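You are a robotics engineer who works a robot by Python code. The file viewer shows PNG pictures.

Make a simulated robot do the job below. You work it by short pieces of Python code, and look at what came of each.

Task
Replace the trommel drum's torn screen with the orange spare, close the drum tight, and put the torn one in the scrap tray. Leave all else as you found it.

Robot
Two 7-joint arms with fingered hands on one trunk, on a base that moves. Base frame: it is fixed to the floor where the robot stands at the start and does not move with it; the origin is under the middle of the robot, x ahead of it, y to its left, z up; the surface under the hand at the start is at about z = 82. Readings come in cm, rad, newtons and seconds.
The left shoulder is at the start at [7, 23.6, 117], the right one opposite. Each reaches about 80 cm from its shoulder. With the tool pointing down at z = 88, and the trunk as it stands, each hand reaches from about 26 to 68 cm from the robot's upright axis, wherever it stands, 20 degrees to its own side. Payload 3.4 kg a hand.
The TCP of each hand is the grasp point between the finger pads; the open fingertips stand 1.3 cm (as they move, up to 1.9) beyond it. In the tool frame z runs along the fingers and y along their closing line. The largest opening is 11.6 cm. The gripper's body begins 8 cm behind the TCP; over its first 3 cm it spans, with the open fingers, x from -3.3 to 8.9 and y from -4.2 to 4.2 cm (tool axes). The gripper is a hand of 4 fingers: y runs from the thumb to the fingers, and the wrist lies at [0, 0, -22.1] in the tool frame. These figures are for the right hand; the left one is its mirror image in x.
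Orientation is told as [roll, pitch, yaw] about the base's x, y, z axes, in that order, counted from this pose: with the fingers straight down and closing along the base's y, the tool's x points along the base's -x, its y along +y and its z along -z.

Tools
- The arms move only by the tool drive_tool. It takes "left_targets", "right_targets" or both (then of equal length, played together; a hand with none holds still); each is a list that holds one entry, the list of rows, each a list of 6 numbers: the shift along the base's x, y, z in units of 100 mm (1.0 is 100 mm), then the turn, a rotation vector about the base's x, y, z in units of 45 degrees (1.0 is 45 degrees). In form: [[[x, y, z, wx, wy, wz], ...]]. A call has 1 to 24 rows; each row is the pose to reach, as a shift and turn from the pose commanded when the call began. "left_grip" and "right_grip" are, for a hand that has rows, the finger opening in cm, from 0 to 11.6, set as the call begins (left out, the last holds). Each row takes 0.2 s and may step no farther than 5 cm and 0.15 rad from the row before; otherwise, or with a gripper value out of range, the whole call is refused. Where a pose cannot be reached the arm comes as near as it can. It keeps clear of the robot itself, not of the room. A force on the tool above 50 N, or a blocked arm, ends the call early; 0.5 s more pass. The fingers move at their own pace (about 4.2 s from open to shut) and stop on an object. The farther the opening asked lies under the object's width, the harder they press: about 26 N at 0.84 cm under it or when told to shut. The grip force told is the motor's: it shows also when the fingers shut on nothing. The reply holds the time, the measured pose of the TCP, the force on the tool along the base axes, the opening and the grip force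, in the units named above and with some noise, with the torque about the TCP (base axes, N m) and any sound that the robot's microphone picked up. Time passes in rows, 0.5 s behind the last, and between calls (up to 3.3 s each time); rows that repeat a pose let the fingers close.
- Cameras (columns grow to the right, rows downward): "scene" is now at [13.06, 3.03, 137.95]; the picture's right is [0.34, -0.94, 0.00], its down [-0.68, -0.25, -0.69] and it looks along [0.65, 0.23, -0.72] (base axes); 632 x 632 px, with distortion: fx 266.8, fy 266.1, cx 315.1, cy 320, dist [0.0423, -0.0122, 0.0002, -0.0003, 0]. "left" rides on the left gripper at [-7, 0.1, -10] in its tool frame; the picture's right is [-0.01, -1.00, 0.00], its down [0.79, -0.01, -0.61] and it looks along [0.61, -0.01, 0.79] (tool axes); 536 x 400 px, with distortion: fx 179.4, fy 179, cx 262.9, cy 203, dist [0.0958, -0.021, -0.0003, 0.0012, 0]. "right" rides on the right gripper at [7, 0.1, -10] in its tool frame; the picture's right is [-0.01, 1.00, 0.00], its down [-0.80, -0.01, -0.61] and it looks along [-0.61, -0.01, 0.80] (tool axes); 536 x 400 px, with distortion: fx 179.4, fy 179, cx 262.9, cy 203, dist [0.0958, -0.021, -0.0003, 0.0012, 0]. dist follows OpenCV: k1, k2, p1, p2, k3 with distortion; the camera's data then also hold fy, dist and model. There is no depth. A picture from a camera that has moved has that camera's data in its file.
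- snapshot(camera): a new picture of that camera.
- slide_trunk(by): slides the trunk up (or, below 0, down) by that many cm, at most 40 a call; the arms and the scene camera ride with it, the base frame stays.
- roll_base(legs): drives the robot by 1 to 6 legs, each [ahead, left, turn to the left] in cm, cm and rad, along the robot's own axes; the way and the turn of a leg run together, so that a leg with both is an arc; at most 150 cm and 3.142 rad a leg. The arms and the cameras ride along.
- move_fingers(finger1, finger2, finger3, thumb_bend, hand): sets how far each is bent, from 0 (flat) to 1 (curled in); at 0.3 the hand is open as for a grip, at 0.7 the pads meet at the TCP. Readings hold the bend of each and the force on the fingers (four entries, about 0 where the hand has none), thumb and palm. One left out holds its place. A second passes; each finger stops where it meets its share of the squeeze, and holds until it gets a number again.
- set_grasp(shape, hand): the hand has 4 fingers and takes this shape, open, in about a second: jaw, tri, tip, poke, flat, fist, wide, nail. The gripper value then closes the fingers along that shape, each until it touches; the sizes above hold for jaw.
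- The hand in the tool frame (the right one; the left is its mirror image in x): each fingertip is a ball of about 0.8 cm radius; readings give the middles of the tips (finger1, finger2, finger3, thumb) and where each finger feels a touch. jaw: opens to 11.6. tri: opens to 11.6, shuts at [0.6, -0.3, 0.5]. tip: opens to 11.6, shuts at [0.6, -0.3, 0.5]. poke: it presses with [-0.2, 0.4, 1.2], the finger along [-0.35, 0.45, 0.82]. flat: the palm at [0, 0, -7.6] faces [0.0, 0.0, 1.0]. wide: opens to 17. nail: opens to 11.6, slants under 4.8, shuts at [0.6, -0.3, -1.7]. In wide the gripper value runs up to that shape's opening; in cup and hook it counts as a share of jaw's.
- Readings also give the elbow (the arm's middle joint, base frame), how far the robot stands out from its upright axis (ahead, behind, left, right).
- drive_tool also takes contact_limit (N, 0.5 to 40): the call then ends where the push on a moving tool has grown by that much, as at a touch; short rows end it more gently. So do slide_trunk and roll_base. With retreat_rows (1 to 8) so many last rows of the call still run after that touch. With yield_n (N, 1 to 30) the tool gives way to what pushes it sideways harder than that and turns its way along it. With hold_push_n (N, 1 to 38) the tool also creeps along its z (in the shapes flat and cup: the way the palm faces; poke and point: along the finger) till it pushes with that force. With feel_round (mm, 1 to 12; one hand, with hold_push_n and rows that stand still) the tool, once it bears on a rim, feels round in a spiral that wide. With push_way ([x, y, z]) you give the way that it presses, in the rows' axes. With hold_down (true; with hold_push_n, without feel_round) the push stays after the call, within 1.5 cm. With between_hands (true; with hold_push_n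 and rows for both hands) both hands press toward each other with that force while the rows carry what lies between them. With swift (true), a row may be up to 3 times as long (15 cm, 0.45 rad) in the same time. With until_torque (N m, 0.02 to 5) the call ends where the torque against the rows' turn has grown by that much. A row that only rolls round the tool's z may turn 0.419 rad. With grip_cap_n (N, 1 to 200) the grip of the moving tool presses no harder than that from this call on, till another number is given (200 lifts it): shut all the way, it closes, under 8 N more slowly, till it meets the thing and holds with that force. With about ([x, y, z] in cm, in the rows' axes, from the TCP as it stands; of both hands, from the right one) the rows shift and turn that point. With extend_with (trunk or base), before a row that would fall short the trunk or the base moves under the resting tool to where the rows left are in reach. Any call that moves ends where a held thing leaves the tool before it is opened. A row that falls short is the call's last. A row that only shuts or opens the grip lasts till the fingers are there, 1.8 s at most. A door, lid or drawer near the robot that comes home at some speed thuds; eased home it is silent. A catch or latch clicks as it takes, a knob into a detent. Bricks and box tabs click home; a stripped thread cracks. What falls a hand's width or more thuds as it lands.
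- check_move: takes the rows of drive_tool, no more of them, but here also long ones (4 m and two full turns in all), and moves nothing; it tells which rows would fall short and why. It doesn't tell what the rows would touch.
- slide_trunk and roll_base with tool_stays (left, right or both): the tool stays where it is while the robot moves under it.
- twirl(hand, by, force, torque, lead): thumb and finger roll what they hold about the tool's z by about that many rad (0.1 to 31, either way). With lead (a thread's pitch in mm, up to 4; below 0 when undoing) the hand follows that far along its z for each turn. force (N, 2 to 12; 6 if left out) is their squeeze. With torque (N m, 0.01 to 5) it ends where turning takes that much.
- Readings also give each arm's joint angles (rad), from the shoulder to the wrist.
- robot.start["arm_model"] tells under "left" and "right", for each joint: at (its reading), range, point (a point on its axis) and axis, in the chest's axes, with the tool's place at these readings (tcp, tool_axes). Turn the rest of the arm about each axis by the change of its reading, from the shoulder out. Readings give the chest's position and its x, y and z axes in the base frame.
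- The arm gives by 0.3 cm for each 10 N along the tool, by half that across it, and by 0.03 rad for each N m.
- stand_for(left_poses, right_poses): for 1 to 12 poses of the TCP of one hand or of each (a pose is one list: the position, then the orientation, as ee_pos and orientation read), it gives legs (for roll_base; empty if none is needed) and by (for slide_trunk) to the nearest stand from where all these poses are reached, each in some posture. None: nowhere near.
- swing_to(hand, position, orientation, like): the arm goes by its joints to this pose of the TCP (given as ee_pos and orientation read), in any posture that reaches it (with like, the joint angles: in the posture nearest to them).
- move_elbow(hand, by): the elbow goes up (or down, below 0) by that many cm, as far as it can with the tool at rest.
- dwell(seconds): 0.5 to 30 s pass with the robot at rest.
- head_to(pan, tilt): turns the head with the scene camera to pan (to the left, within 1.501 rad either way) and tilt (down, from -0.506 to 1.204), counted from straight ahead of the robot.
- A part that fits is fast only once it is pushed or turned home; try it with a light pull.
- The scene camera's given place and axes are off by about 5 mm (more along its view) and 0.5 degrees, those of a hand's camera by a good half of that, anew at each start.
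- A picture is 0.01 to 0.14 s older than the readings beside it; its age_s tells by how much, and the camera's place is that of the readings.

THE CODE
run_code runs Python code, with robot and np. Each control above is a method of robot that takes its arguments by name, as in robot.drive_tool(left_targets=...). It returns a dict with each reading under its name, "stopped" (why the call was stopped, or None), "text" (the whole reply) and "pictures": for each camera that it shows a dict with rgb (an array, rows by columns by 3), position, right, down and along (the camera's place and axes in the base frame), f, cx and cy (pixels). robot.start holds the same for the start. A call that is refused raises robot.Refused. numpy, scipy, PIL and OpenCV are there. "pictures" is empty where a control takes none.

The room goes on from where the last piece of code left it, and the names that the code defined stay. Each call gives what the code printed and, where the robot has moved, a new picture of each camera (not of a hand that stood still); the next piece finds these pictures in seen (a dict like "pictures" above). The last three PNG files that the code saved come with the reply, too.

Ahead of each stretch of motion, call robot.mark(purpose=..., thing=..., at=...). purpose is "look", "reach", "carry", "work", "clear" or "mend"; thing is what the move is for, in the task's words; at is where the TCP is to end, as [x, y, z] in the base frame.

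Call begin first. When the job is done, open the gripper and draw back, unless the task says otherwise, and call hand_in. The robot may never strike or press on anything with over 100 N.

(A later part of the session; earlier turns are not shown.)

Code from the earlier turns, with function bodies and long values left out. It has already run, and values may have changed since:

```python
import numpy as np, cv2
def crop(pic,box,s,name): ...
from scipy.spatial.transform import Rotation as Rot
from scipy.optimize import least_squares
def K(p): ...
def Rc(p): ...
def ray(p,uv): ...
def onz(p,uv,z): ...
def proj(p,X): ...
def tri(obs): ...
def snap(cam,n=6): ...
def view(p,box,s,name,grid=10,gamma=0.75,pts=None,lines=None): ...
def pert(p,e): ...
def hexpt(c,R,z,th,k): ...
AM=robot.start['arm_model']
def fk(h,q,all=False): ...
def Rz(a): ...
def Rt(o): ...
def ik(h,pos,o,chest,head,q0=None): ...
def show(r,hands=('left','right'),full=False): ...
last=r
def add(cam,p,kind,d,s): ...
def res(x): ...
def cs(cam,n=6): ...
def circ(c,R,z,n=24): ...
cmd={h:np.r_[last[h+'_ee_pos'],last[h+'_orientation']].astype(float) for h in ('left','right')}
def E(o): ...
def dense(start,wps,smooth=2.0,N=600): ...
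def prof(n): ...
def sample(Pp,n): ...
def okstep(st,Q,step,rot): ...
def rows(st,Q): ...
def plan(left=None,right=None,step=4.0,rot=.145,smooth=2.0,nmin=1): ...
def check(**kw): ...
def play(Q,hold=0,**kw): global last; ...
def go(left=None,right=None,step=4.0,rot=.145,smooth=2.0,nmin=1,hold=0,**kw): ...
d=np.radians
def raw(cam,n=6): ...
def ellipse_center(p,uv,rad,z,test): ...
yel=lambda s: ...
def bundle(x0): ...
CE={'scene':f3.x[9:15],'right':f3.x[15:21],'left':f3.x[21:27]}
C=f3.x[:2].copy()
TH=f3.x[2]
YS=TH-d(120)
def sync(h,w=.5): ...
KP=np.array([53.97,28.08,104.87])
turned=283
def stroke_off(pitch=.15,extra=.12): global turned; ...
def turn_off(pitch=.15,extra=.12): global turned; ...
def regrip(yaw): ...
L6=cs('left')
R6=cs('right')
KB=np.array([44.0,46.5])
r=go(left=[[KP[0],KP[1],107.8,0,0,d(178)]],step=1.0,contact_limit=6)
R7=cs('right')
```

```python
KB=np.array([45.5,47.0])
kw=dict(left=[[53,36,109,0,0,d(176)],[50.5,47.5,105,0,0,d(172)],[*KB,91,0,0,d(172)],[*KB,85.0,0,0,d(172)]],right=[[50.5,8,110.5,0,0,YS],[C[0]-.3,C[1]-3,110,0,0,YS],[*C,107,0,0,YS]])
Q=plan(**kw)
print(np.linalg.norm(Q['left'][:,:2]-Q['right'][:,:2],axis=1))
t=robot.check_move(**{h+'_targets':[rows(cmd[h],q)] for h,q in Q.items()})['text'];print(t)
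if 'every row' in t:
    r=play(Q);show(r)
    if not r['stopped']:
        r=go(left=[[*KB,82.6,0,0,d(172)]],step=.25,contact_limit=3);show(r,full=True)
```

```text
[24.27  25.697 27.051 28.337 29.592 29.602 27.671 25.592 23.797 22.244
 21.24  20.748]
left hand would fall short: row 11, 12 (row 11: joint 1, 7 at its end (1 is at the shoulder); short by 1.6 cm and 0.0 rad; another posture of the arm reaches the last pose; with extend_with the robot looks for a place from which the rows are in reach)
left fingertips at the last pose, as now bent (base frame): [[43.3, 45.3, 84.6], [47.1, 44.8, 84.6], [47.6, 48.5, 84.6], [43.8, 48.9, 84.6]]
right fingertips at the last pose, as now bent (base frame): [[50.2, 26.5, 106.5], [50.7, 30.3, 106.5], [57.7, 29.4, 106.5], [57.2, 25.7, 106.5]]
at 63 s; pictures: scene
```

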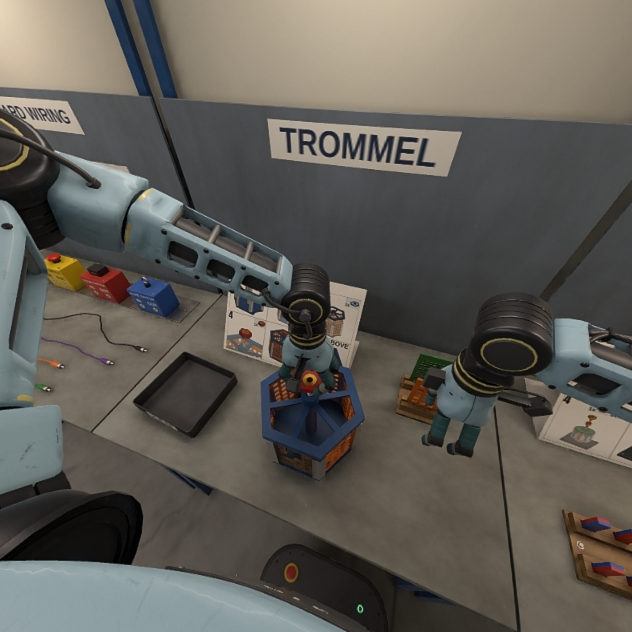

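```python
def chk(Q): return robot.check_move(**{h+'_targets':[[rows(cmd[h],q)[i] for i in np.unique(np.linspace(0,len(q)-1,min(len(q),24)).round().astype(int))]] for h,q in Q.items()})['text'].split('\n')[0]
for y in (150,130,110,85):
    kw=dict(left=[[53,36,109,0,0,d(170)],[50.5,47.5,105,0,0,d((y+178)/2)],[*KB,91,0,0,d(y+5)],[*KB,83.0,0,0,d(y)]])
    print(y,chk(plan(**kw)))
N=np.array([np.cos(TH-d(30)),np.sin(TH-d(30))]);T_=np.array([np.cos(YS),np.sin(YS)])
SP=C+9.4*N;print(SP)
print(chk(plan(left=[[53,36,109,0,0,d(170)],[50.5,47.5,105,0,0,d(150)],[*KB,91,0,0,d(125)],[*KB,83.0,0,0,d(120)],[*KB,91,0,0,d(120)],[49,42,104,0,0,d(100)],[*SP,104,0,0,YS],[*SP,98,0,0,YS],[*SP,114,0,0,YS]])))
```

```text
150 left hand would fall short: row 11, 12, 13 (row 11: joint 1 at its end (1 is at the shoulder); short by 0.9 cm and 0.017 rad; another posture of the arm reaches the last pose; with extend_with the robot looks for a place from which the rows are in reach)
130 left hand would fall short: row 11, 12, 13 (row 11: joint 1 at its end (1 is at the shoulder); short by 0.9 cm and 0.017 rad; another posture of the arm reaches the last pose; with extend_with the robot looks for a place from which the rows are in reach)
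110 left hand would fall short: row 11, 12, 13 (row 11: joint 1 at its end (1 is at the shoulder); short by 0.7 cm and 0.017 rad; another posture of the arm reaches the last pose; with extend_with the robot looks for a place from which the rows are in reach)
85 left hand would fall short: row 14, 15, 16 (row 14: joint 1 at its end (1 is at the shoulder); short by 0.6 cm and 0.017 rad; another posture of the arm reaches the last pose; with extend_with the robot looks for a place from which the rows are in reach)
[44.637 29.253]
left hand would fall short: row 10, 11 (row 10: joint 1 at its end (1 is at the shoulder); short by 2.5 cm and 0.035 rad; another posture of the arm reaches the last pose; with extend_with the robot looks for a place from which the rows are in reach)
at 63 s; pictures: scene
```

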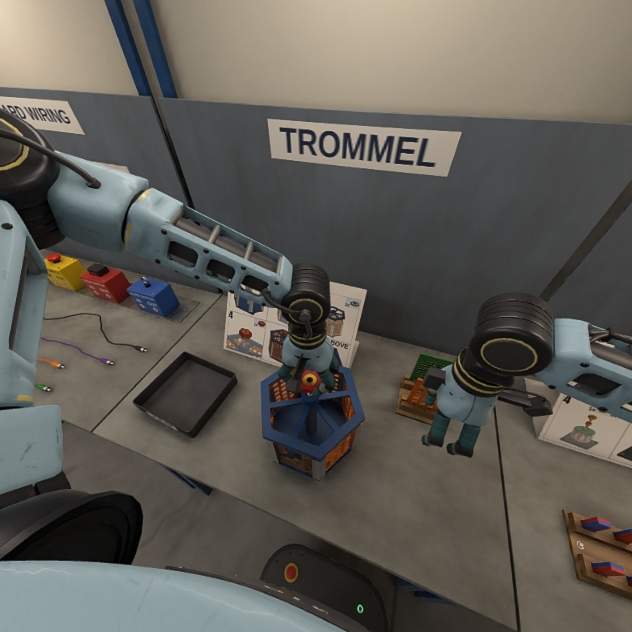

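```python
def chest(r=None):
    r=r or last;return np.array(r['chest position']),np.array(r['chest axes']).T
cp,cR=chest();hd=np.arctan2(cR[1,0],cR[0,0]);print(cp,hd)
q0=np.array(last['left_joint angles']);T,A=fk('left',q0);print(cp+cR@T,last['left_ee_pos'])
for tgt in ([48,50,104],[46,49,95],[45.5,47.5,89]):
    q1,e,el=ik('left',tgt,[0,0,d(125)],cp,hd,[.7,1.2,-1.4,2.2,-2.2,1.2,1.8]);print(tgt,q1,e,el)
    for s in np.linspace(0,1,11):
        T,A,pts=fk('left',q0+(q1-q0)*s,True);T=cp+cR@T;print('  ',T,(cR@A)[:,2],round(np.linalg.norm(T[:2]-C),1),cp+cR@pts[3])
```

```text
[ 13.47  19.55 132.9 ] -0.1277537261572388
[ 53.702  27.941 107.94 ] [53.91, 27.9, 107.83]
[48, 50, 104] [ 0.161  1.88  -0.546  2.377 -1.619  1.093  1.447] 0.0 [ 27.825  68.035 140.211]
   [ 53.702  27.941 107.94 ] [ 0.003 -0.    -1.   ] 0.3 [ 45.176  53.141 145.028]
   [ 55.427  32.919 108.346] [ 0.047  0.061 -0.997] 5.1 [ 43.273  55.131 146.268]
   [ 56.342  37.581 108.817] [ 0.073  0.109 -0.991] 9.8 [ 41.221  57.075 147.111]
   [ 56.509  41.762 109.167] [ 0.085  0.144 -0.986] 13.9 [ 39.088  58.946 147.538]
   [ 56.044  45.319 109.26 ] [ 0.086  0.163 -0.983] 17.4 [ 36.947  60.718 147.54 ]
   [ 55.093  48.141 109.022] [ 0.078  0.167 -0.983] 20.1 [ 34.875  62.366 147.129]
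   [ 53.815  50.153 108.437] [ 0.065  0.156 -0.986] 22.1 [ 32.944  63.867 146.326]
   [ 52.355  51.319 107.542] [ 0.049  0.131 -0.99 ] 23.3 [ 31.221  65.199 145.173]
   [ 50.836  51.646 106.419] [ 0.032  0.096 -0.995] 23.8 [ 29.767  66.346 143.721]
   [ 49.342  51.181 105.171] [ 0.015  0.051 -0.999] 23.6 [ 28.629  67.295 142.034]
   [ 47.921  50.008 103.914] [-0.003  0.    -1.   ] 22.8 [ 27.844  68.036 140.184]
[46, 49, 95] [ 0.162  1.618 -0.806  2.311 -2.001  1.078  1.565] 0.0 [ 28.724  68.85  132.56 ]
   [ 53.702  27.941 107.94 ] [ 0.003 -0.    -1.   ] 0.3 [ 45.176  53.141 145.028]
   [ 56.261  34.206 107.93 ] [ 0.063  0.07  -0.996] 6.6 [ 43.044  55.795 145.933]
   [ 57.502  40.097 107.913] [ 0.097  0.127 -0.987] 12.6 [ 40.739  58.325 146.302]
   [ 57.573  45.281 107.596] [ 0.11   0.168 -0.98 ] 17.6 [ 38.369  60.68  146.108]
   [ 56.715  49.486 106.797] [ 0.107  0.191 -0.976] 21.6 [ 36.05   62.809 145.354]
   [ 55.214  52.509 105.457] [ 0.093  0.194 -0.977] 24.5 [ 33.895  64.667 144.071]
   [ 53.348  54.236 103.63 ] [ 0.074  0.179 -0.981] 26.2 [ 32.011  66.215 142.318]
   [ 51.357  54.645 101.461] [ 0.053  0.149 -0.987] 26.7 [ 30.491  67.423 140.178]
   [49.406 53.801 99.148] [ 0.032  0.106 -0.994] 26.1 [ 29.409  68.269 137.754]
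   [47.582 51.851 96.904] [ 0.014  0.055 -0.998] 24.6 [ 28.811  68.746 135.164]
   [45.896 49.01  94.92 ] [-0.003  0.    -1.   ] 22.5 [ 28.722  68.853 132.531]
[45.5, 47.5, 89] [ 0.322  1.429 -1.097  2.187 -2.19   1.062  1.62 ] 0.0 [ 29.812  68.013 127.368]
   [ 53.702  27.941 107.94 ] [ 0.003 -0.    -1.   ] 0.3 [ 45.176  53.141 145.028]
   [ 57.244  35.453 107.976] [ 0.081  0.079 -0.994] 8.1 [ 42.669  56.31  145.942]
   [ 58.877  42.594 107.927] [ 0.123  0.145 -0.982] 15.3 [ 39.948  59.282 146.108]
   [ 58.85   48.797 107.318] [ 0.135  0.192 -0.972] 21.3 [ 37.19   61.972 145.499]
   [ 57.587  53.601 105.891] [ 0.125  0.214 -0.969] 25.8 [ 34.581  64.298 144.138]
   [ 55.572  56.692 103.623] [ 0.104  0.213 -0.971] 28.7 [ 32.3    66.19  142.103]
   [ 53.25   57.932 100.697] [ 0.077  0.191 -0.979] 29.9 [ 30.5    67.597 139.523]
   [50.953 57.362 97.426] [ 0.051  0.152 -0.987] 29.5 [ 29.302  68.484 136.561]
   [48.867 55.19  94.173] [ 0.028  0.103 -0.994] 27.6 [ 28.778  68.84  133.41 ]
   [47.031 51.759 91.264] [ 0.009  0.051 -0.999] 24.7 [ 28.951  68.675 130.27 ]
   [45.38  47.511 88.921] [-0.003  0.    -1.   ] 21.3 [ 29.797  68.017 127.336]
at 63 s; pictures: none, as the robot has not moved
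```

```python
def ik1(h,pos,o,q0,j1):
    cp,cR=chest();m=AM[h];lo,hi=np.array(m['range']).T
    p=cR.T@(np.array(pos)-cp);A=cR.T@Rt(o)
    def rr(q):
        T,B=fk(h,q);return np.r_[(T-p),20*Rot.from_matrix(B@A.T).as_rotvec(),(q[0]-j1)]
    return least_squares(rr,q0,bounds=(lo,hi)).x
tgt=[48.5,50,102]
q1=ik1('left',tgt,[0,0,d(130)],[.7,1.2,-1.4,2.2,-2.2,1.2,1.8],.9);print(q1)
path=np.array([cp+cR@fk('left',q0+(q1-q0)*s)[0] for s in np.linspace(0,1,11)]);print(path)
rad=np.linalg.norm(path[:,:2]-C,axis=1)
assert (path[rad<17,2]>105).all() and path[:,0].max()<66
r=robot.swing_to(hand='left',position=tgt,orientation=[0,0,d(130)],like=[float(v) for v in q1]);last=r;show(r,full=True);print(r['chest position'])
cmd['left']=np.array([*tgt,0,0,d(130)])
if not r['stopped']:
    Q=plan(left=[[*KB,91,0,0,d(125)],[*KB,85.0,0,0,d(125)]],right=[[50.5,8,110.5,0,0,YS],[C[0]-.3,C[1]-3,110,0,0,YS],[*C,107,0,0,YS]])
    t=chk(Q);print(t)
    if 'every row' in t:
        r=play(Q);show(r)
        if not r['stopped']:
            r=go(left=[[*KB,82.6,0,0,d(125)]],step=.3,contact_limit=3);show(r,full=True)
```

```text
[ 0.9    1.686 -1.263  2.338 -1.773  1.262  1.52 ]
[[ 53.702  27.941 107.94 ]
 [ 56.912  35.668 109.313]
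 [ 58.274  42.813 110.836]
 [ 58.045  48.883 111.846]
 [ 56.718  53.497 111.959]
 [ 54.857  56.431 111.105]
 [ 52.946  57.641 109.474]
 [ 51.304  57.259 107.412]
 [ 50.054  55.576 105.299]
 [ 49.159  53.    103.438]
 [ 48.497  50.002 102.001]]
t 65.7 stopped: None
left pos [48.26, 49.99, 102.13] ori [0.003, -0.001, 2.267] F [-0.1, 0.8, -0.2] T [0.02, 0.01, -0.02] gap 2.31 grip 20.0 ff [18.5, 18.4, 19.5, 0.0, 18.1, 0.0]
   q [0.859, 1.691, -1.225, 2.344, -1.772, 1.258, 1.524] elbow [26.48, 69.17, 134.1] tips [[-1.8, 1.9, 0.42], [1.88, 1.91, 0.36], [1.87, -1.9, 0.4], [-1.94, -1.69, 0.37]]
right pos [50.0, 4.8, 110.08] ori [0.001, 0.0, 1.442] F [-0.4, 1.1, -0.1] T [0.01, 0.0, -0.03] gap 5.39 grip 0.1 ff [0.1, 0.0, 0.0, 0.0, 0.0, 0.0]
   q [1.438, 0.703, -1.463, 2.087, 1.492, -1.641, -1.763] elbow [37.4, -23.14, 130.31] tips [[1.85, 3.56, 0.53], [-1.87, 3.46, 0.46], [-1.91, -3.48, 0.45], [1.95, -3.49, 0.56]]
   left_touch : [[-1.57, 1.37, 0.31], [1.51, 1.46, 0.39], [1.58, -1.46, 0.37], [-1.59, -1.36, 0.41]]
[13.35, 19.55, 133.06]
every row is in reach
t 68.9 stopped: None
left pos [45.56, 47.06, 85.06] ori [0.001, -0.004, 2.182] F [-0.1, 0.7, 0.1] T [-0.02, 0.01, 0.01] gap 2.31 grip 20.3 ff [18.6, 18.4, 19.6, 0.0, 18.2, 0.0]
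right pos [53.98, 27.89, 107.02] ori [0.001, 0.0, 1.44] F [-0.1, -0.4, 0.4] T [0.0, -0.01, 0.01] gap 5.4 grip 0.1 ff [0.0, 0.0, 0.1, 0.1, 0.1, 0.0]
   left_touch : [[-1.65, 1.39, 0.45], [1.65, 1.53, 0.41], [1.61, -1.37, 0.41], [-1.58, -1.27, 0.37]]
   left joints allow a turn about the tool's z of : [4.712, -1.396]
   right joints allow a turn about the tool's z of : [4.712, -1.222]
t 70.8 stopped: stopped in row 7 (left hand): the force on the tool changed by as much as was asked; the commanded pose now lies on the row's line, as far along as the tool got
left pos [45.6, 46.89, 83.8] ori [0.001, -0.004, 2.182] F [-0.3, -0.6, -0.3] T [-0.05, 0.01, -0.01] gap 2.31 grip 20.3 ff [19.0, 19.1, 20.3, 0.0, 18.2, 0.0]
   q [0.559, 1.307, -1.443, 2.039, -2.274, 0.974, 1.677] elbow [31.76, 66.93, 124.65] tips [[-1.8, 1.9, 0.42], [1.88, 1.91, 0.36], [1.89, -1.79, 0.39], [-1.87, -1.64, 0.38]]
right pos [53.98, 27.91, 107.01] ori [0.002, 0.0, 1.442] F [-0.7, 0.0, 0.4] T [0.02, -0.01, 0.03] gap 5.4 grip 0.1 ff [0.0, 0.0, 0.0, 0.0, 0.1, 0.1]
   q [1.428, -0.155, -1.541, 1.319, 1.421, -1.587, -1.669] elbow [44.24, -1.33, 129.23] tips [[1.85, 3.56, 0.53], [-1.87, 3.46, 0.46], [-1.91, -3.48, 0.45], [1.95, -3.49, 0.56]]
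   left_touch : [[-1.58, 1.4, 0.42], [1.67, 1.54, 0.41], [1.65, -1.38, 0.34], [-1.67, -1.29, 0.38]]
   left joints allow a turn about the tool's z of : [4.712, -1.396]
   stopped in row 7 (left hand) : the force on the tool changed by as much as was asked; the commanded pose now lies on the row's line, as far along as the tool got
at 71 s; pictures: scene, right, left
```

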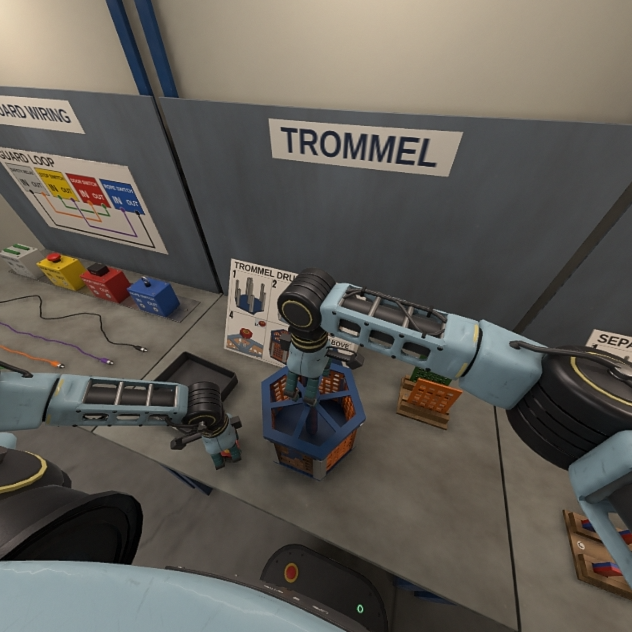

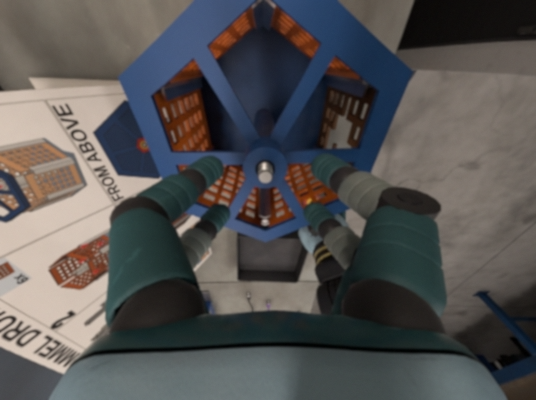

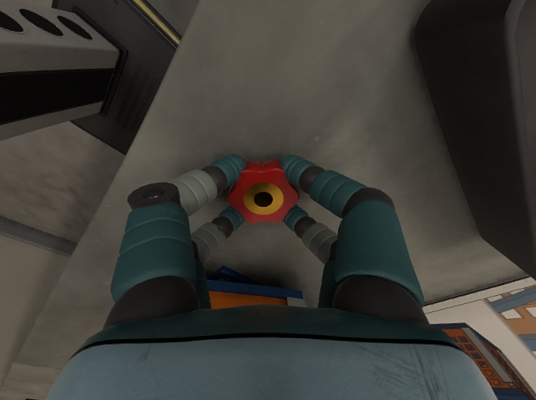

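```python
KNOB_POSE=cmd['left'].copy();print(KNOB_POSE)
R8r=raw('right');R8=pert(R8r,CE['right']);S8r=raw('scene');S8=pert(S8r,CE['scene'])
Ls=[circ(C,1.8,102.7),circ(C,.6,104.2),[hexpt(C,11.99,100.45,TH,k) for k in range(7)],[hexpt(C,9.89,100.45,TH,k) for k in range(7)]]
view(R8,(110,0,420,250),3.6,'a.png',lines=Ls,grid=20)
view(R8,(225,120,305,200),11,'b.png',lines=Ls)
view(S8,(385,355,475,440),11,'c.png')
```

```text
[45.6   46.89  83.8    0.001 -0.004  2.182]
at 71 s; pictures: a.png, b.png, c.png
```

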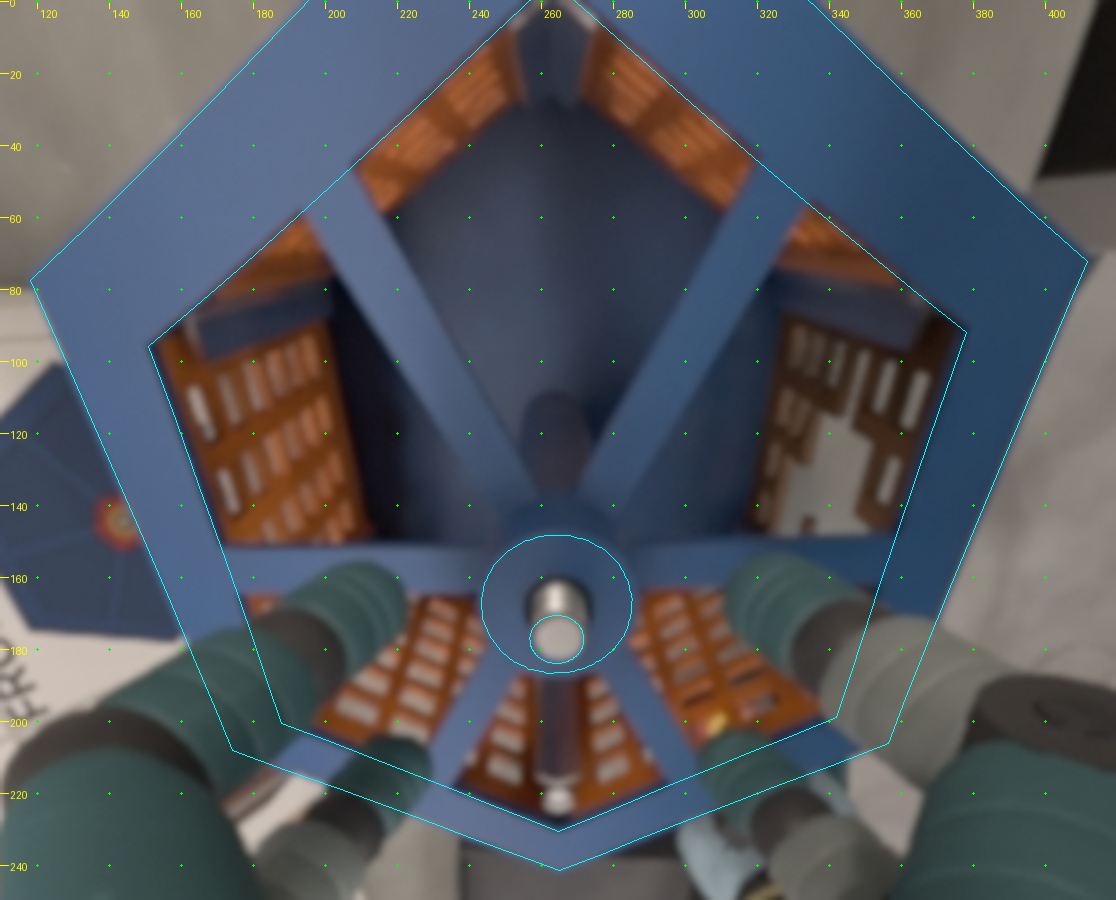

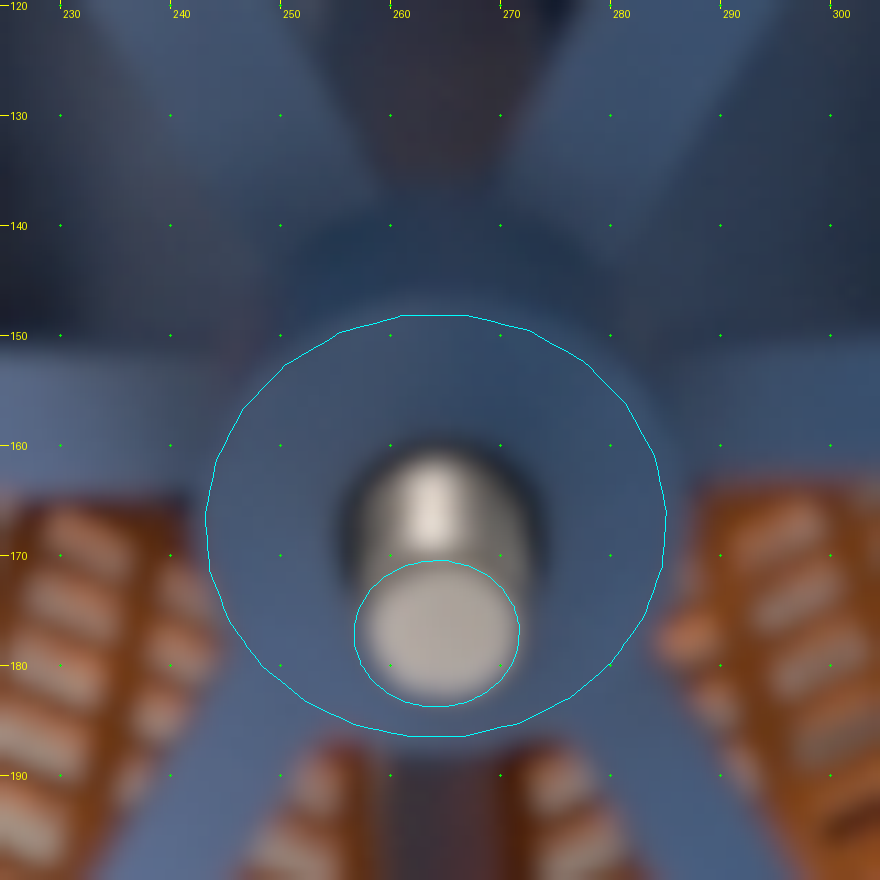

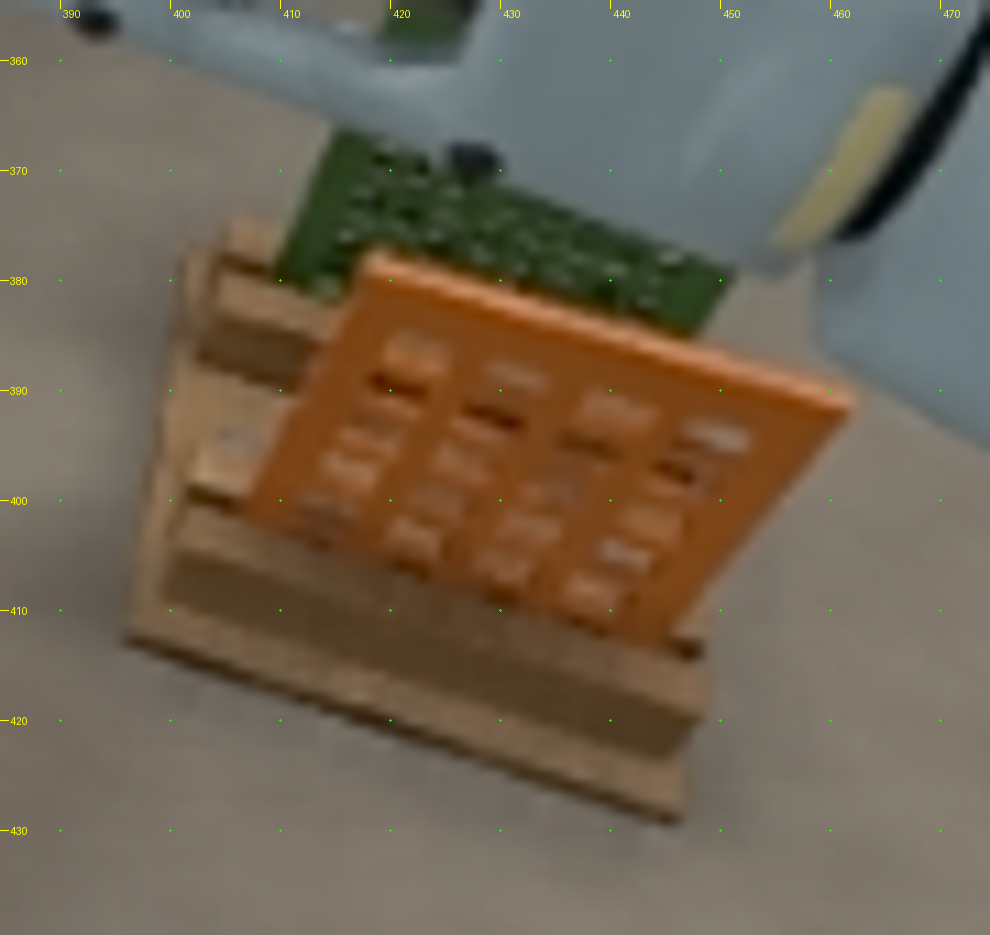

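```python
sync('right',.85)
robot.mark(purpose='reach',thing='drum lid',at=[C[0],C[1],102.05])
r=go(left=[cmd['left']],right=[[53.93,28.06,102.05,0,0,YS]],step=1.2,left_grip=5.0);show(r)
r=go(left=[[*KB,90,0,0,d(122)],[48,50,97,0,0,d(100)]],right=[cmd['right']],step=2.2,right_grip=0,grip_cap_n=18,hold=1);show(r,full=True)
R9=cs('right');view(R9,(200,140,330,260),7,'b.png')
```

```text
t 72.4 stopped: None
left pos [45.59, 46.9, 83.81] ori [0.001, -0.004, 2.182] F [0.3, 0.1, 0.1] T [-0.02, -0.03, 0.01] gap 5.05 grip 0.1 ff [0.0, 0.1, 0.0, 0.1, 0.0, 0.0]
right pos [53.9, 28.03, 102.1] ori [0.001, 0.0, 1.442] F [0.6, -0.2, 0.4] T [0.01, 0.03, -0.02] gap 5.4 grip 0.1 ff [0.1, 0.0, 0.1, 0.1, 0.1, 0.1]
   left joints allow a turn about the tool's z of : [4.712, -1.396]
   right joints allow a turn about the tool's z of : [4.887, -1.222]
t 74.8 stopped: None
left pos [48.02, 50.19, 96.93] ori [0.004, 0.009, 1.75] F [0.2, -0.3, 0.4] T [0.0, 0.01, -0.01] gap 5.05 grip 0.0 ff [0.1, 0.1, 0.0, 0.1, 0.1, 0.0]
   q [0.719, 1.628, -1.255, 2.285, -1.901, 1.138, 1.04] elbow [28.06, 68.96, 132.83] tips [[-1.91, 3.31, 0.38], [1.97, 3.27, 0.48], [1.96, -3.28, 0.38], [-1.93, -3.29, 0.47]]
right pos [53.82, 28.19, 102.01] ori [0.002, 0.0, 1.442] F [0.5, -0.2, 0.0] T [0.01, 0.03, 0.01] gap 1.8 grip 12.7 ff [13.2, 11.8, 13.3, 0.0, 10.6, 0.1]
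   q [1.344, -0.166, -1.607, 1.278, 1.354, -1.506, -1.686] elbow [43.76, -1.01, 127.17] tips [[1.89, 1.4, 0.42], [-1.93, 1.21, 0.39], [-1.93, -1.51, 0.41], [1.88, -1.52, 0.3]]
   right_touch : [[1.5, 1.1, 0.43], [-1.54, 0.97, 0.37], [-1.45, -1.19, 0.46], [1.53, -1.22, 0.26]]
   left joints allow a turn about the tool's z of : [4.014, -1.92]
   right joints allow a turn about the tool's z of : [4.887, -1.222]
at 75 s; pictures: scene, right, left, b.png
```

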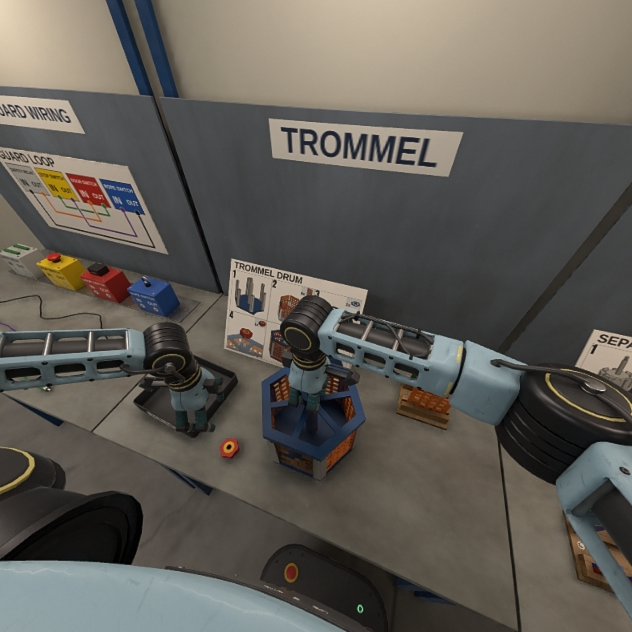

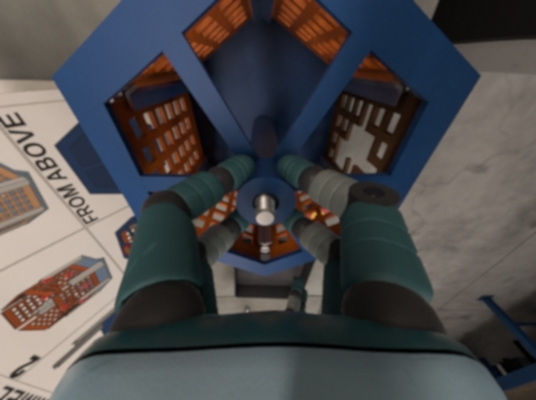

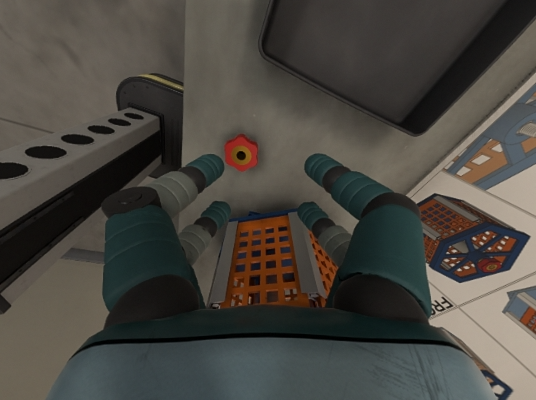

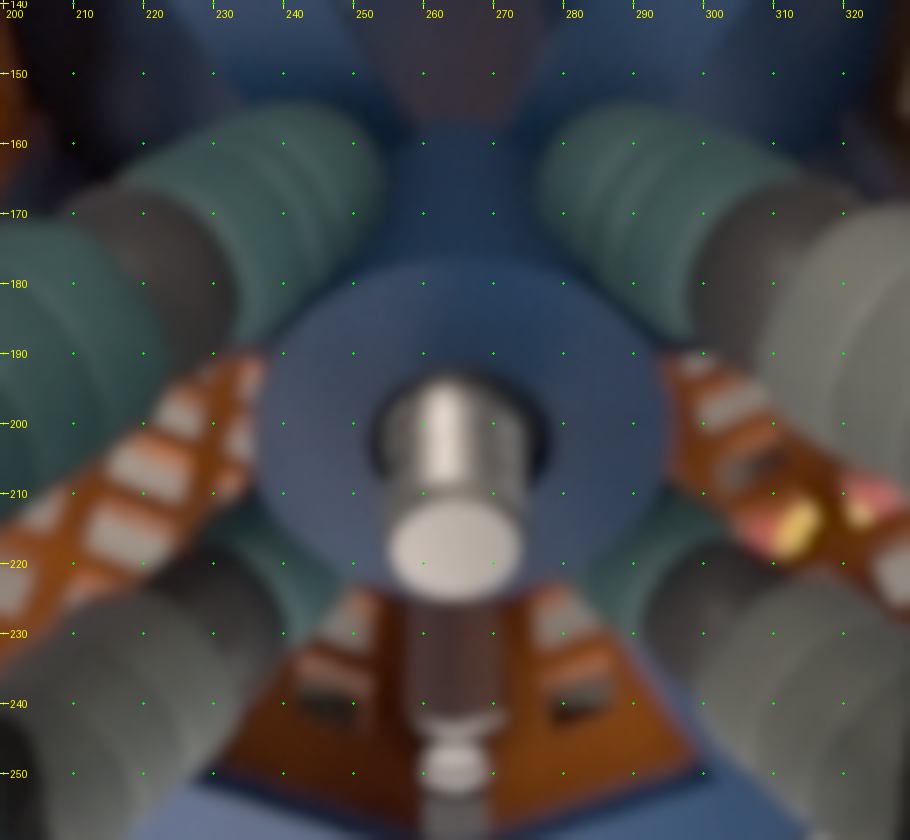

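```python
LID_POSE=cmd['right'].copy();R9r=raw('right');L9=cs('left');S9=cs('scene')
LB=np.array([46.5,-1.0])
robot.mark(purpose='carry',thing='drum lid',at=[*LB,85])
r=go(right=[[*LID_POSE[:2],110,0,0,YS]],step=1.2,contact_limit=12,hold=2);show(r,['right'],True)
R10=cs('right');S10=cs('scene');L10=cs('left')
view(S10,(245,320,385,490),6,'a.png');view(R10,(130,30,400,290),3.8,'b.png',grid=20);view(L10,(190,190,350,320),6,'c.png')
```

```text
t 79.1 stopped: None
right pos [53.79, 28.0, 109.89] ori [0.002, 0.0, 1.442] F [-0.6, 0.3, -4.0] T [0.04, -0.03, -0.01] gap 1.77 grip 18.2 ff [17.0, 16.7, 18.9, 0.0, 16.9, 0.0]
   q [1.457, -0.157, -1.477, 1.33, 1.433, -1.651, -1.663] elbow [44.2, -0.93, 130.25] tips [[1.89, 1.4, 0.42], [-1.93, 1.21, 0.39], [-1.93, -1.51, 0.41], [1.85, -1.48, 0.39]]
   left_mean force : [0.09, -0.19, 0.09]
   right_mean force : [0.06, -0.15, -3.56]
   right_touch : [[1.56, 1.02, 0.38], [-1.49, 0.97, 0.39], [-1.47, -1.24, 0.47], [1.46, -1.19, 0.4]]
   right joints allow a turn about the tool's z of : [4.712, -1.222]
at 79 s; pictures: scene, right, a.png, b.png, c.png
```

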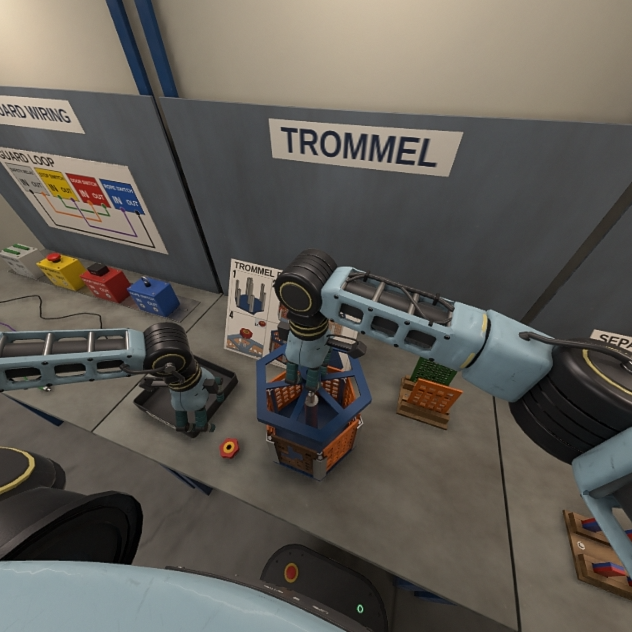

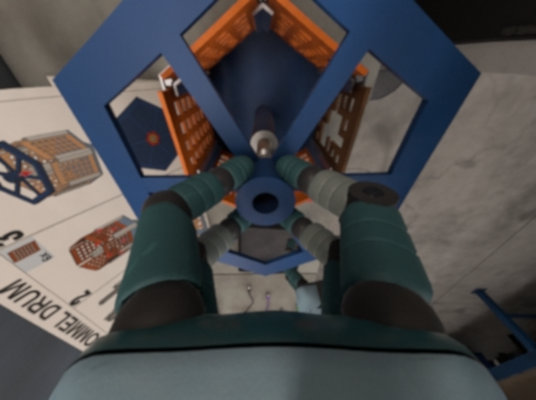

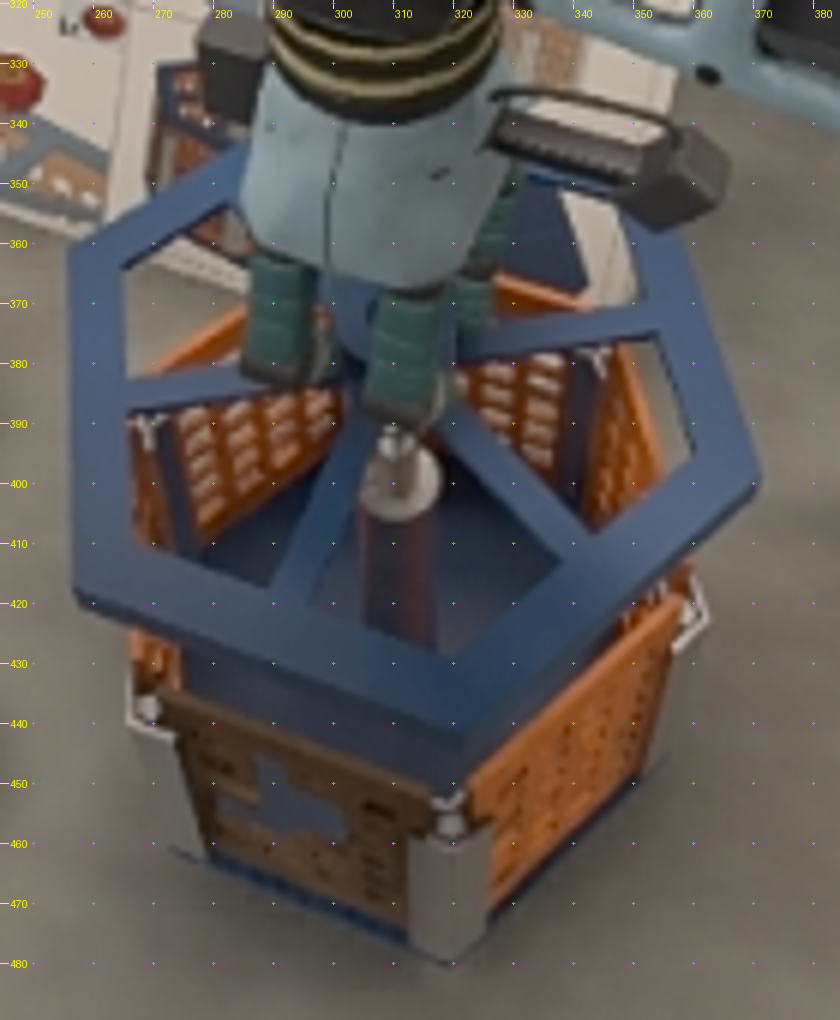

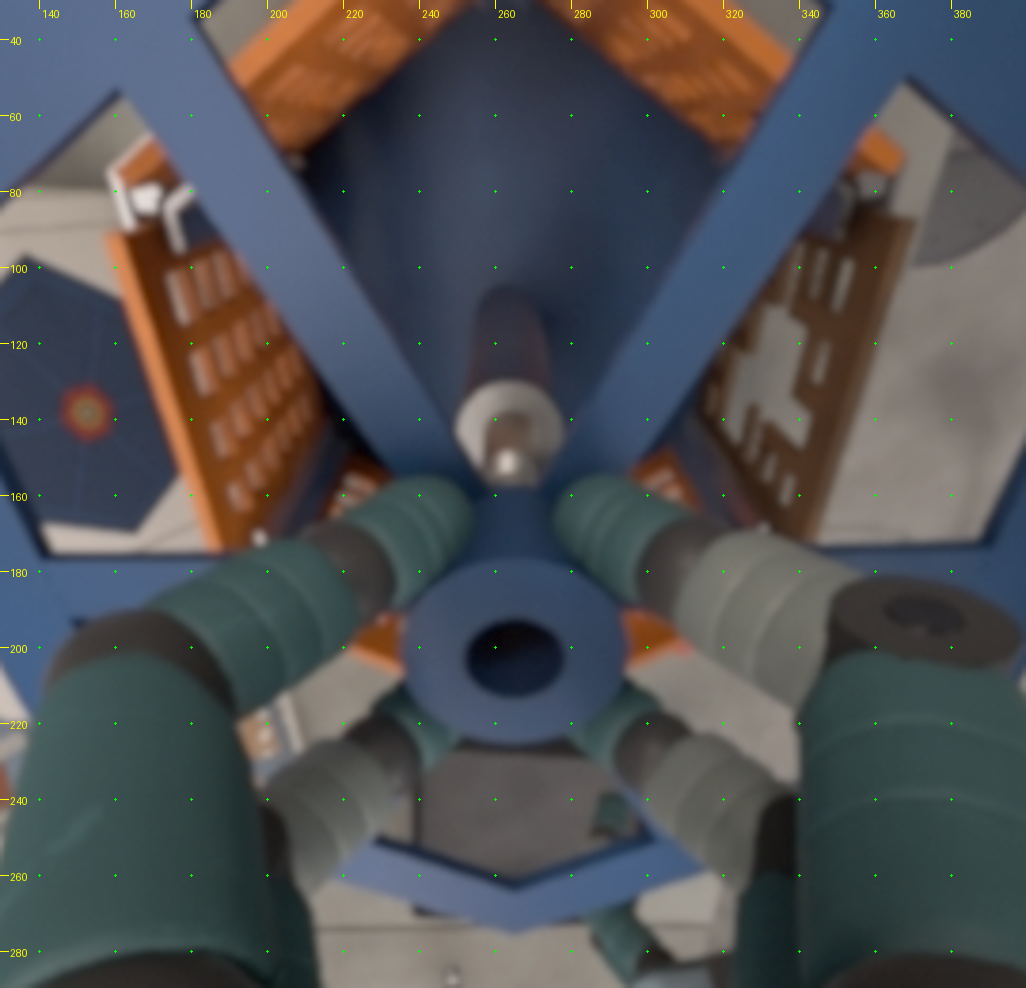

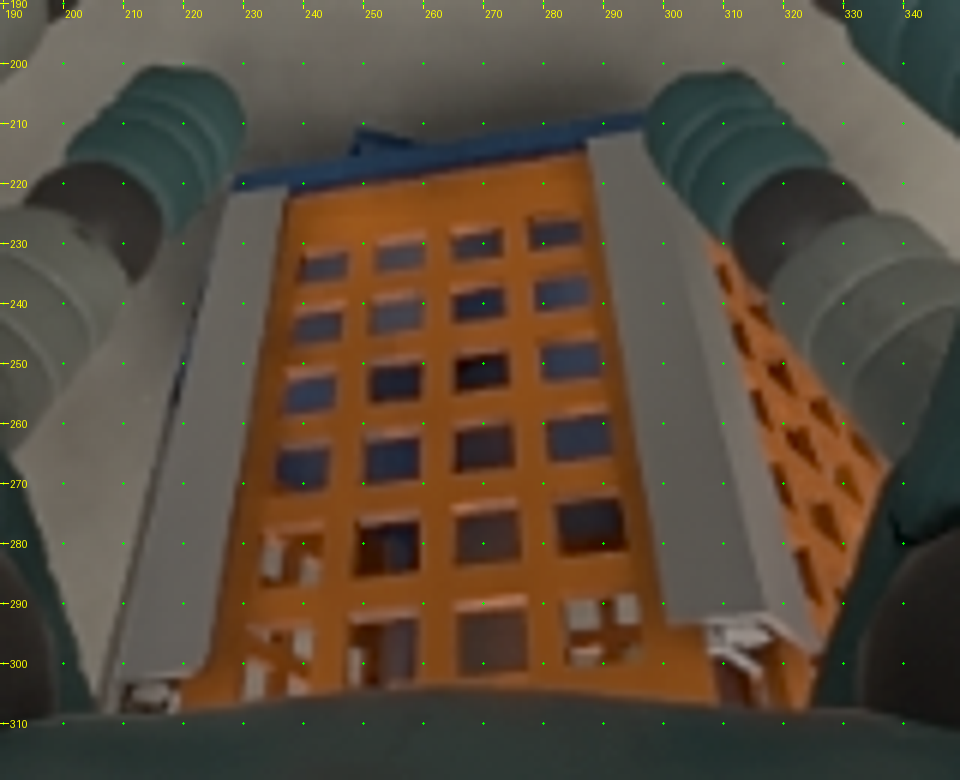

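```python
SP=C+9.5*N
kw=dict(left=[[48.5,50,103,0,0,d(95)],[48.5,45,105.5,0,0,d(90)],[47.5,36,105,0,0,YS],[*SP,104,0,0,YS]],right=[[50,14,110.5,0,0,YS],[LB[0]+.3,LB[1],108,0,0,YS],[*LB,86.3,0,0,YS]])
Q=plan(**kw);print(np.c_[Q['left'][:,:3],Q['right'][:,:3],np.linalg.norm(Q['left'][:,:2]-Q['right'][:,:2],axis=1),np.linalg.norm(C-Q['right'][:,:2],axis=1)]);print(chk(Q))
print(chk(plan(left=kw['left']+[[*SP,99,0,0,YS],[*SP,115,0,0,YS]],smooth=0)))
```

```text
[[ 48.086  49.996  98.035  53.413  26.212 110.066  24.374   1.924]
 [ 48.254  49.941 100.076  52.38   22.515 110.197  27.735   5.762]
 [ 48.394  49.592 101.936  51.347  18.818 110.328  30.915   9.6  ]
 [ 48.472  48.58  103.384  50.335  15.12  110.392  33.512  13.434]
 [ 48.482  46.958 104.409  49.454  11.417 110.053  35.554  17.238]
 [ 48.42   45.072 105.065  48.658   7.71  109.452  37.362  21.025]
 [ 48.268  43.076 105.304  47.868   4.006 108.831  39.073  24.81 ]
 [ 48.056  41.027 105.271  47.134   0.586 107.963  40.451  28.305]
 [ 47.812  38.967 105.159  46.785  -0.902 105.416  39.882  29.833]
 [ 47.476  36.933 105.016  46.712  -1.    101.661  37.94   29.946]
 [ 46.93   34.96  104.814  46.659  -1.     97.821  35.961  29.959]
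 [ 46.187  33.046 104.557  46.606  -1.     93.981  34.049  29.972]
 [ 45.368  31.155 104.28   46.553  -1.     90.14   32.176  29.985]
 [ 44.815  29.895 104.093  46.518  -1.     87.58   30.942  29.994]
 [ 44.538  29.266 104.     46.5    -1.     86.3    30.33   29.998]]
every row is in reach
every row is in reach
at 79 s; pictures: scene
```

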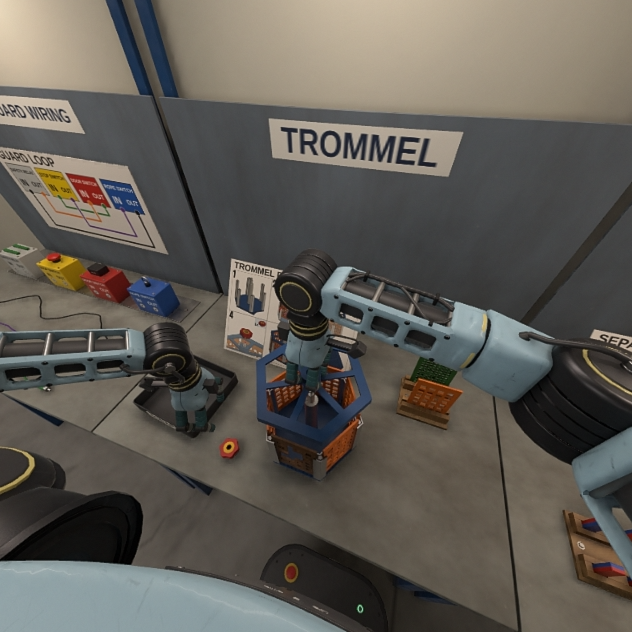

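```python
r=play(Q,left_grip=3.5);show(r)
if not r['stopped']:
    r=go(right=[[*LB,83.6,0,0,YS]],step=.3,contact_limit=4);show(r,full=True);print(r['chest position'])
L11r=raw('left');L11=pert(L11r,CE['left']);S11r=raw('scene');S11=pert(S11r,CE['scene']);R11=cs('right')
def slab(a0,a1,w,z): return [[*(C+a*N+t*T_),z] for a,t in [(a0,-w),(a0,w),(a1,w),(a1,-w),(a0,-w)]]
view(L11,(170,50,360,260),5,'a.png');view(S11,(250,380,370,490),8,'b.png')
```

```text
t 83.6 stopped: None
left pos [44.45, 29.32, 103.87] ori [-0.001, 0.003, 1.442] F [0.0, 0.7, -0.6] T [0.0, 0.01, 0.01] gap 3.24 grip 0.1 ff [0.0, 0.0, 0.0, 0.0, 0.0, 0.0]
right pos [46.49, -1.04, 86.38] ori [0.002, -0.002, 1.44] F [0.1, -0.3, -3.6] T [-0.02, -0.01, 0.0] gap 1.77 grip 17.4 ff [18.2, 16.8, 19.7, 0.0, 16.9, 0.1]
   right_touch : [[1.48, 1.01, 0.39], [-1.49, 0.86, 0.41], [-1.56, -1.19, 0.41], [1.45, -1.17, 0.37]]
   left joints allow a turn about the tool's z of : [4.538, -1.745]
   right joints allow a turn about the tool's z of : [5.934, -1.222]
t 85.6 stopped: stopped in row 8 (right hand): the force on the tool changed by as much as was asked; the commanded pose now lies on the row's line, as far along as the tool got
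left pos [44.5, 29.38, 103.95] ori [0.001, 0.003, 1.442] F [0.5, -0.7, 0.1] T [-0.01, 0.0, -0.03] gap 3.24 grip 0.1 ff [0.0, 0.0, 0.0, 0.0, 0.1, 0.0]
   q [0.925, 0.897, -1.232, 2.44, -1.969, 1.74, 1.436] elbow [41.07, 59.33, 122.1] tips [[-1.9, 2.63, 0.38], [1.92, 2.48, 0.41], [1.88, -2.52, 0.5], [-1.93, -2.48, 0.54]]
right pos [46.29, -0.95, 84.83] ori [0.001, -0.002, 1.442] F [0.0, 0.2, -3.6] T [-0.02, -0.02, 0.0] gap 1.77 grip 18.8 ff [18.2, 17.1, 19.9, 0.0, 17.0, 0.0]
   q [0.993, 0.791, -1.754, 1.868, 0.96, -1.161, -1.89] elbow [32.25, -24.29, 121.08] tips [[1.89, 1.31, 0.47], [-1.93, 1.21, 0.39], [-1.93, -1.51, 0.41], [1.85, -1.48, 0.39]]
   right_touch : [[1.51, 1.01, 0.4], [-1.5, 0.94, 0.47], [-1.47, -1.11, 0.45], [1.52, -1.16, 0.43]]
   right joints allow a turn about the tool's z of : [5.934, -1.222]
   stopped in row 8 (right hand) : the force on the tool changed by as much as was asked; the commanded pose now lies on the row's line, as far along as the tool got
[13.41, 19.45, 132.86]
at 86 s; pictures: scene, right, left, a.png, b.png
```

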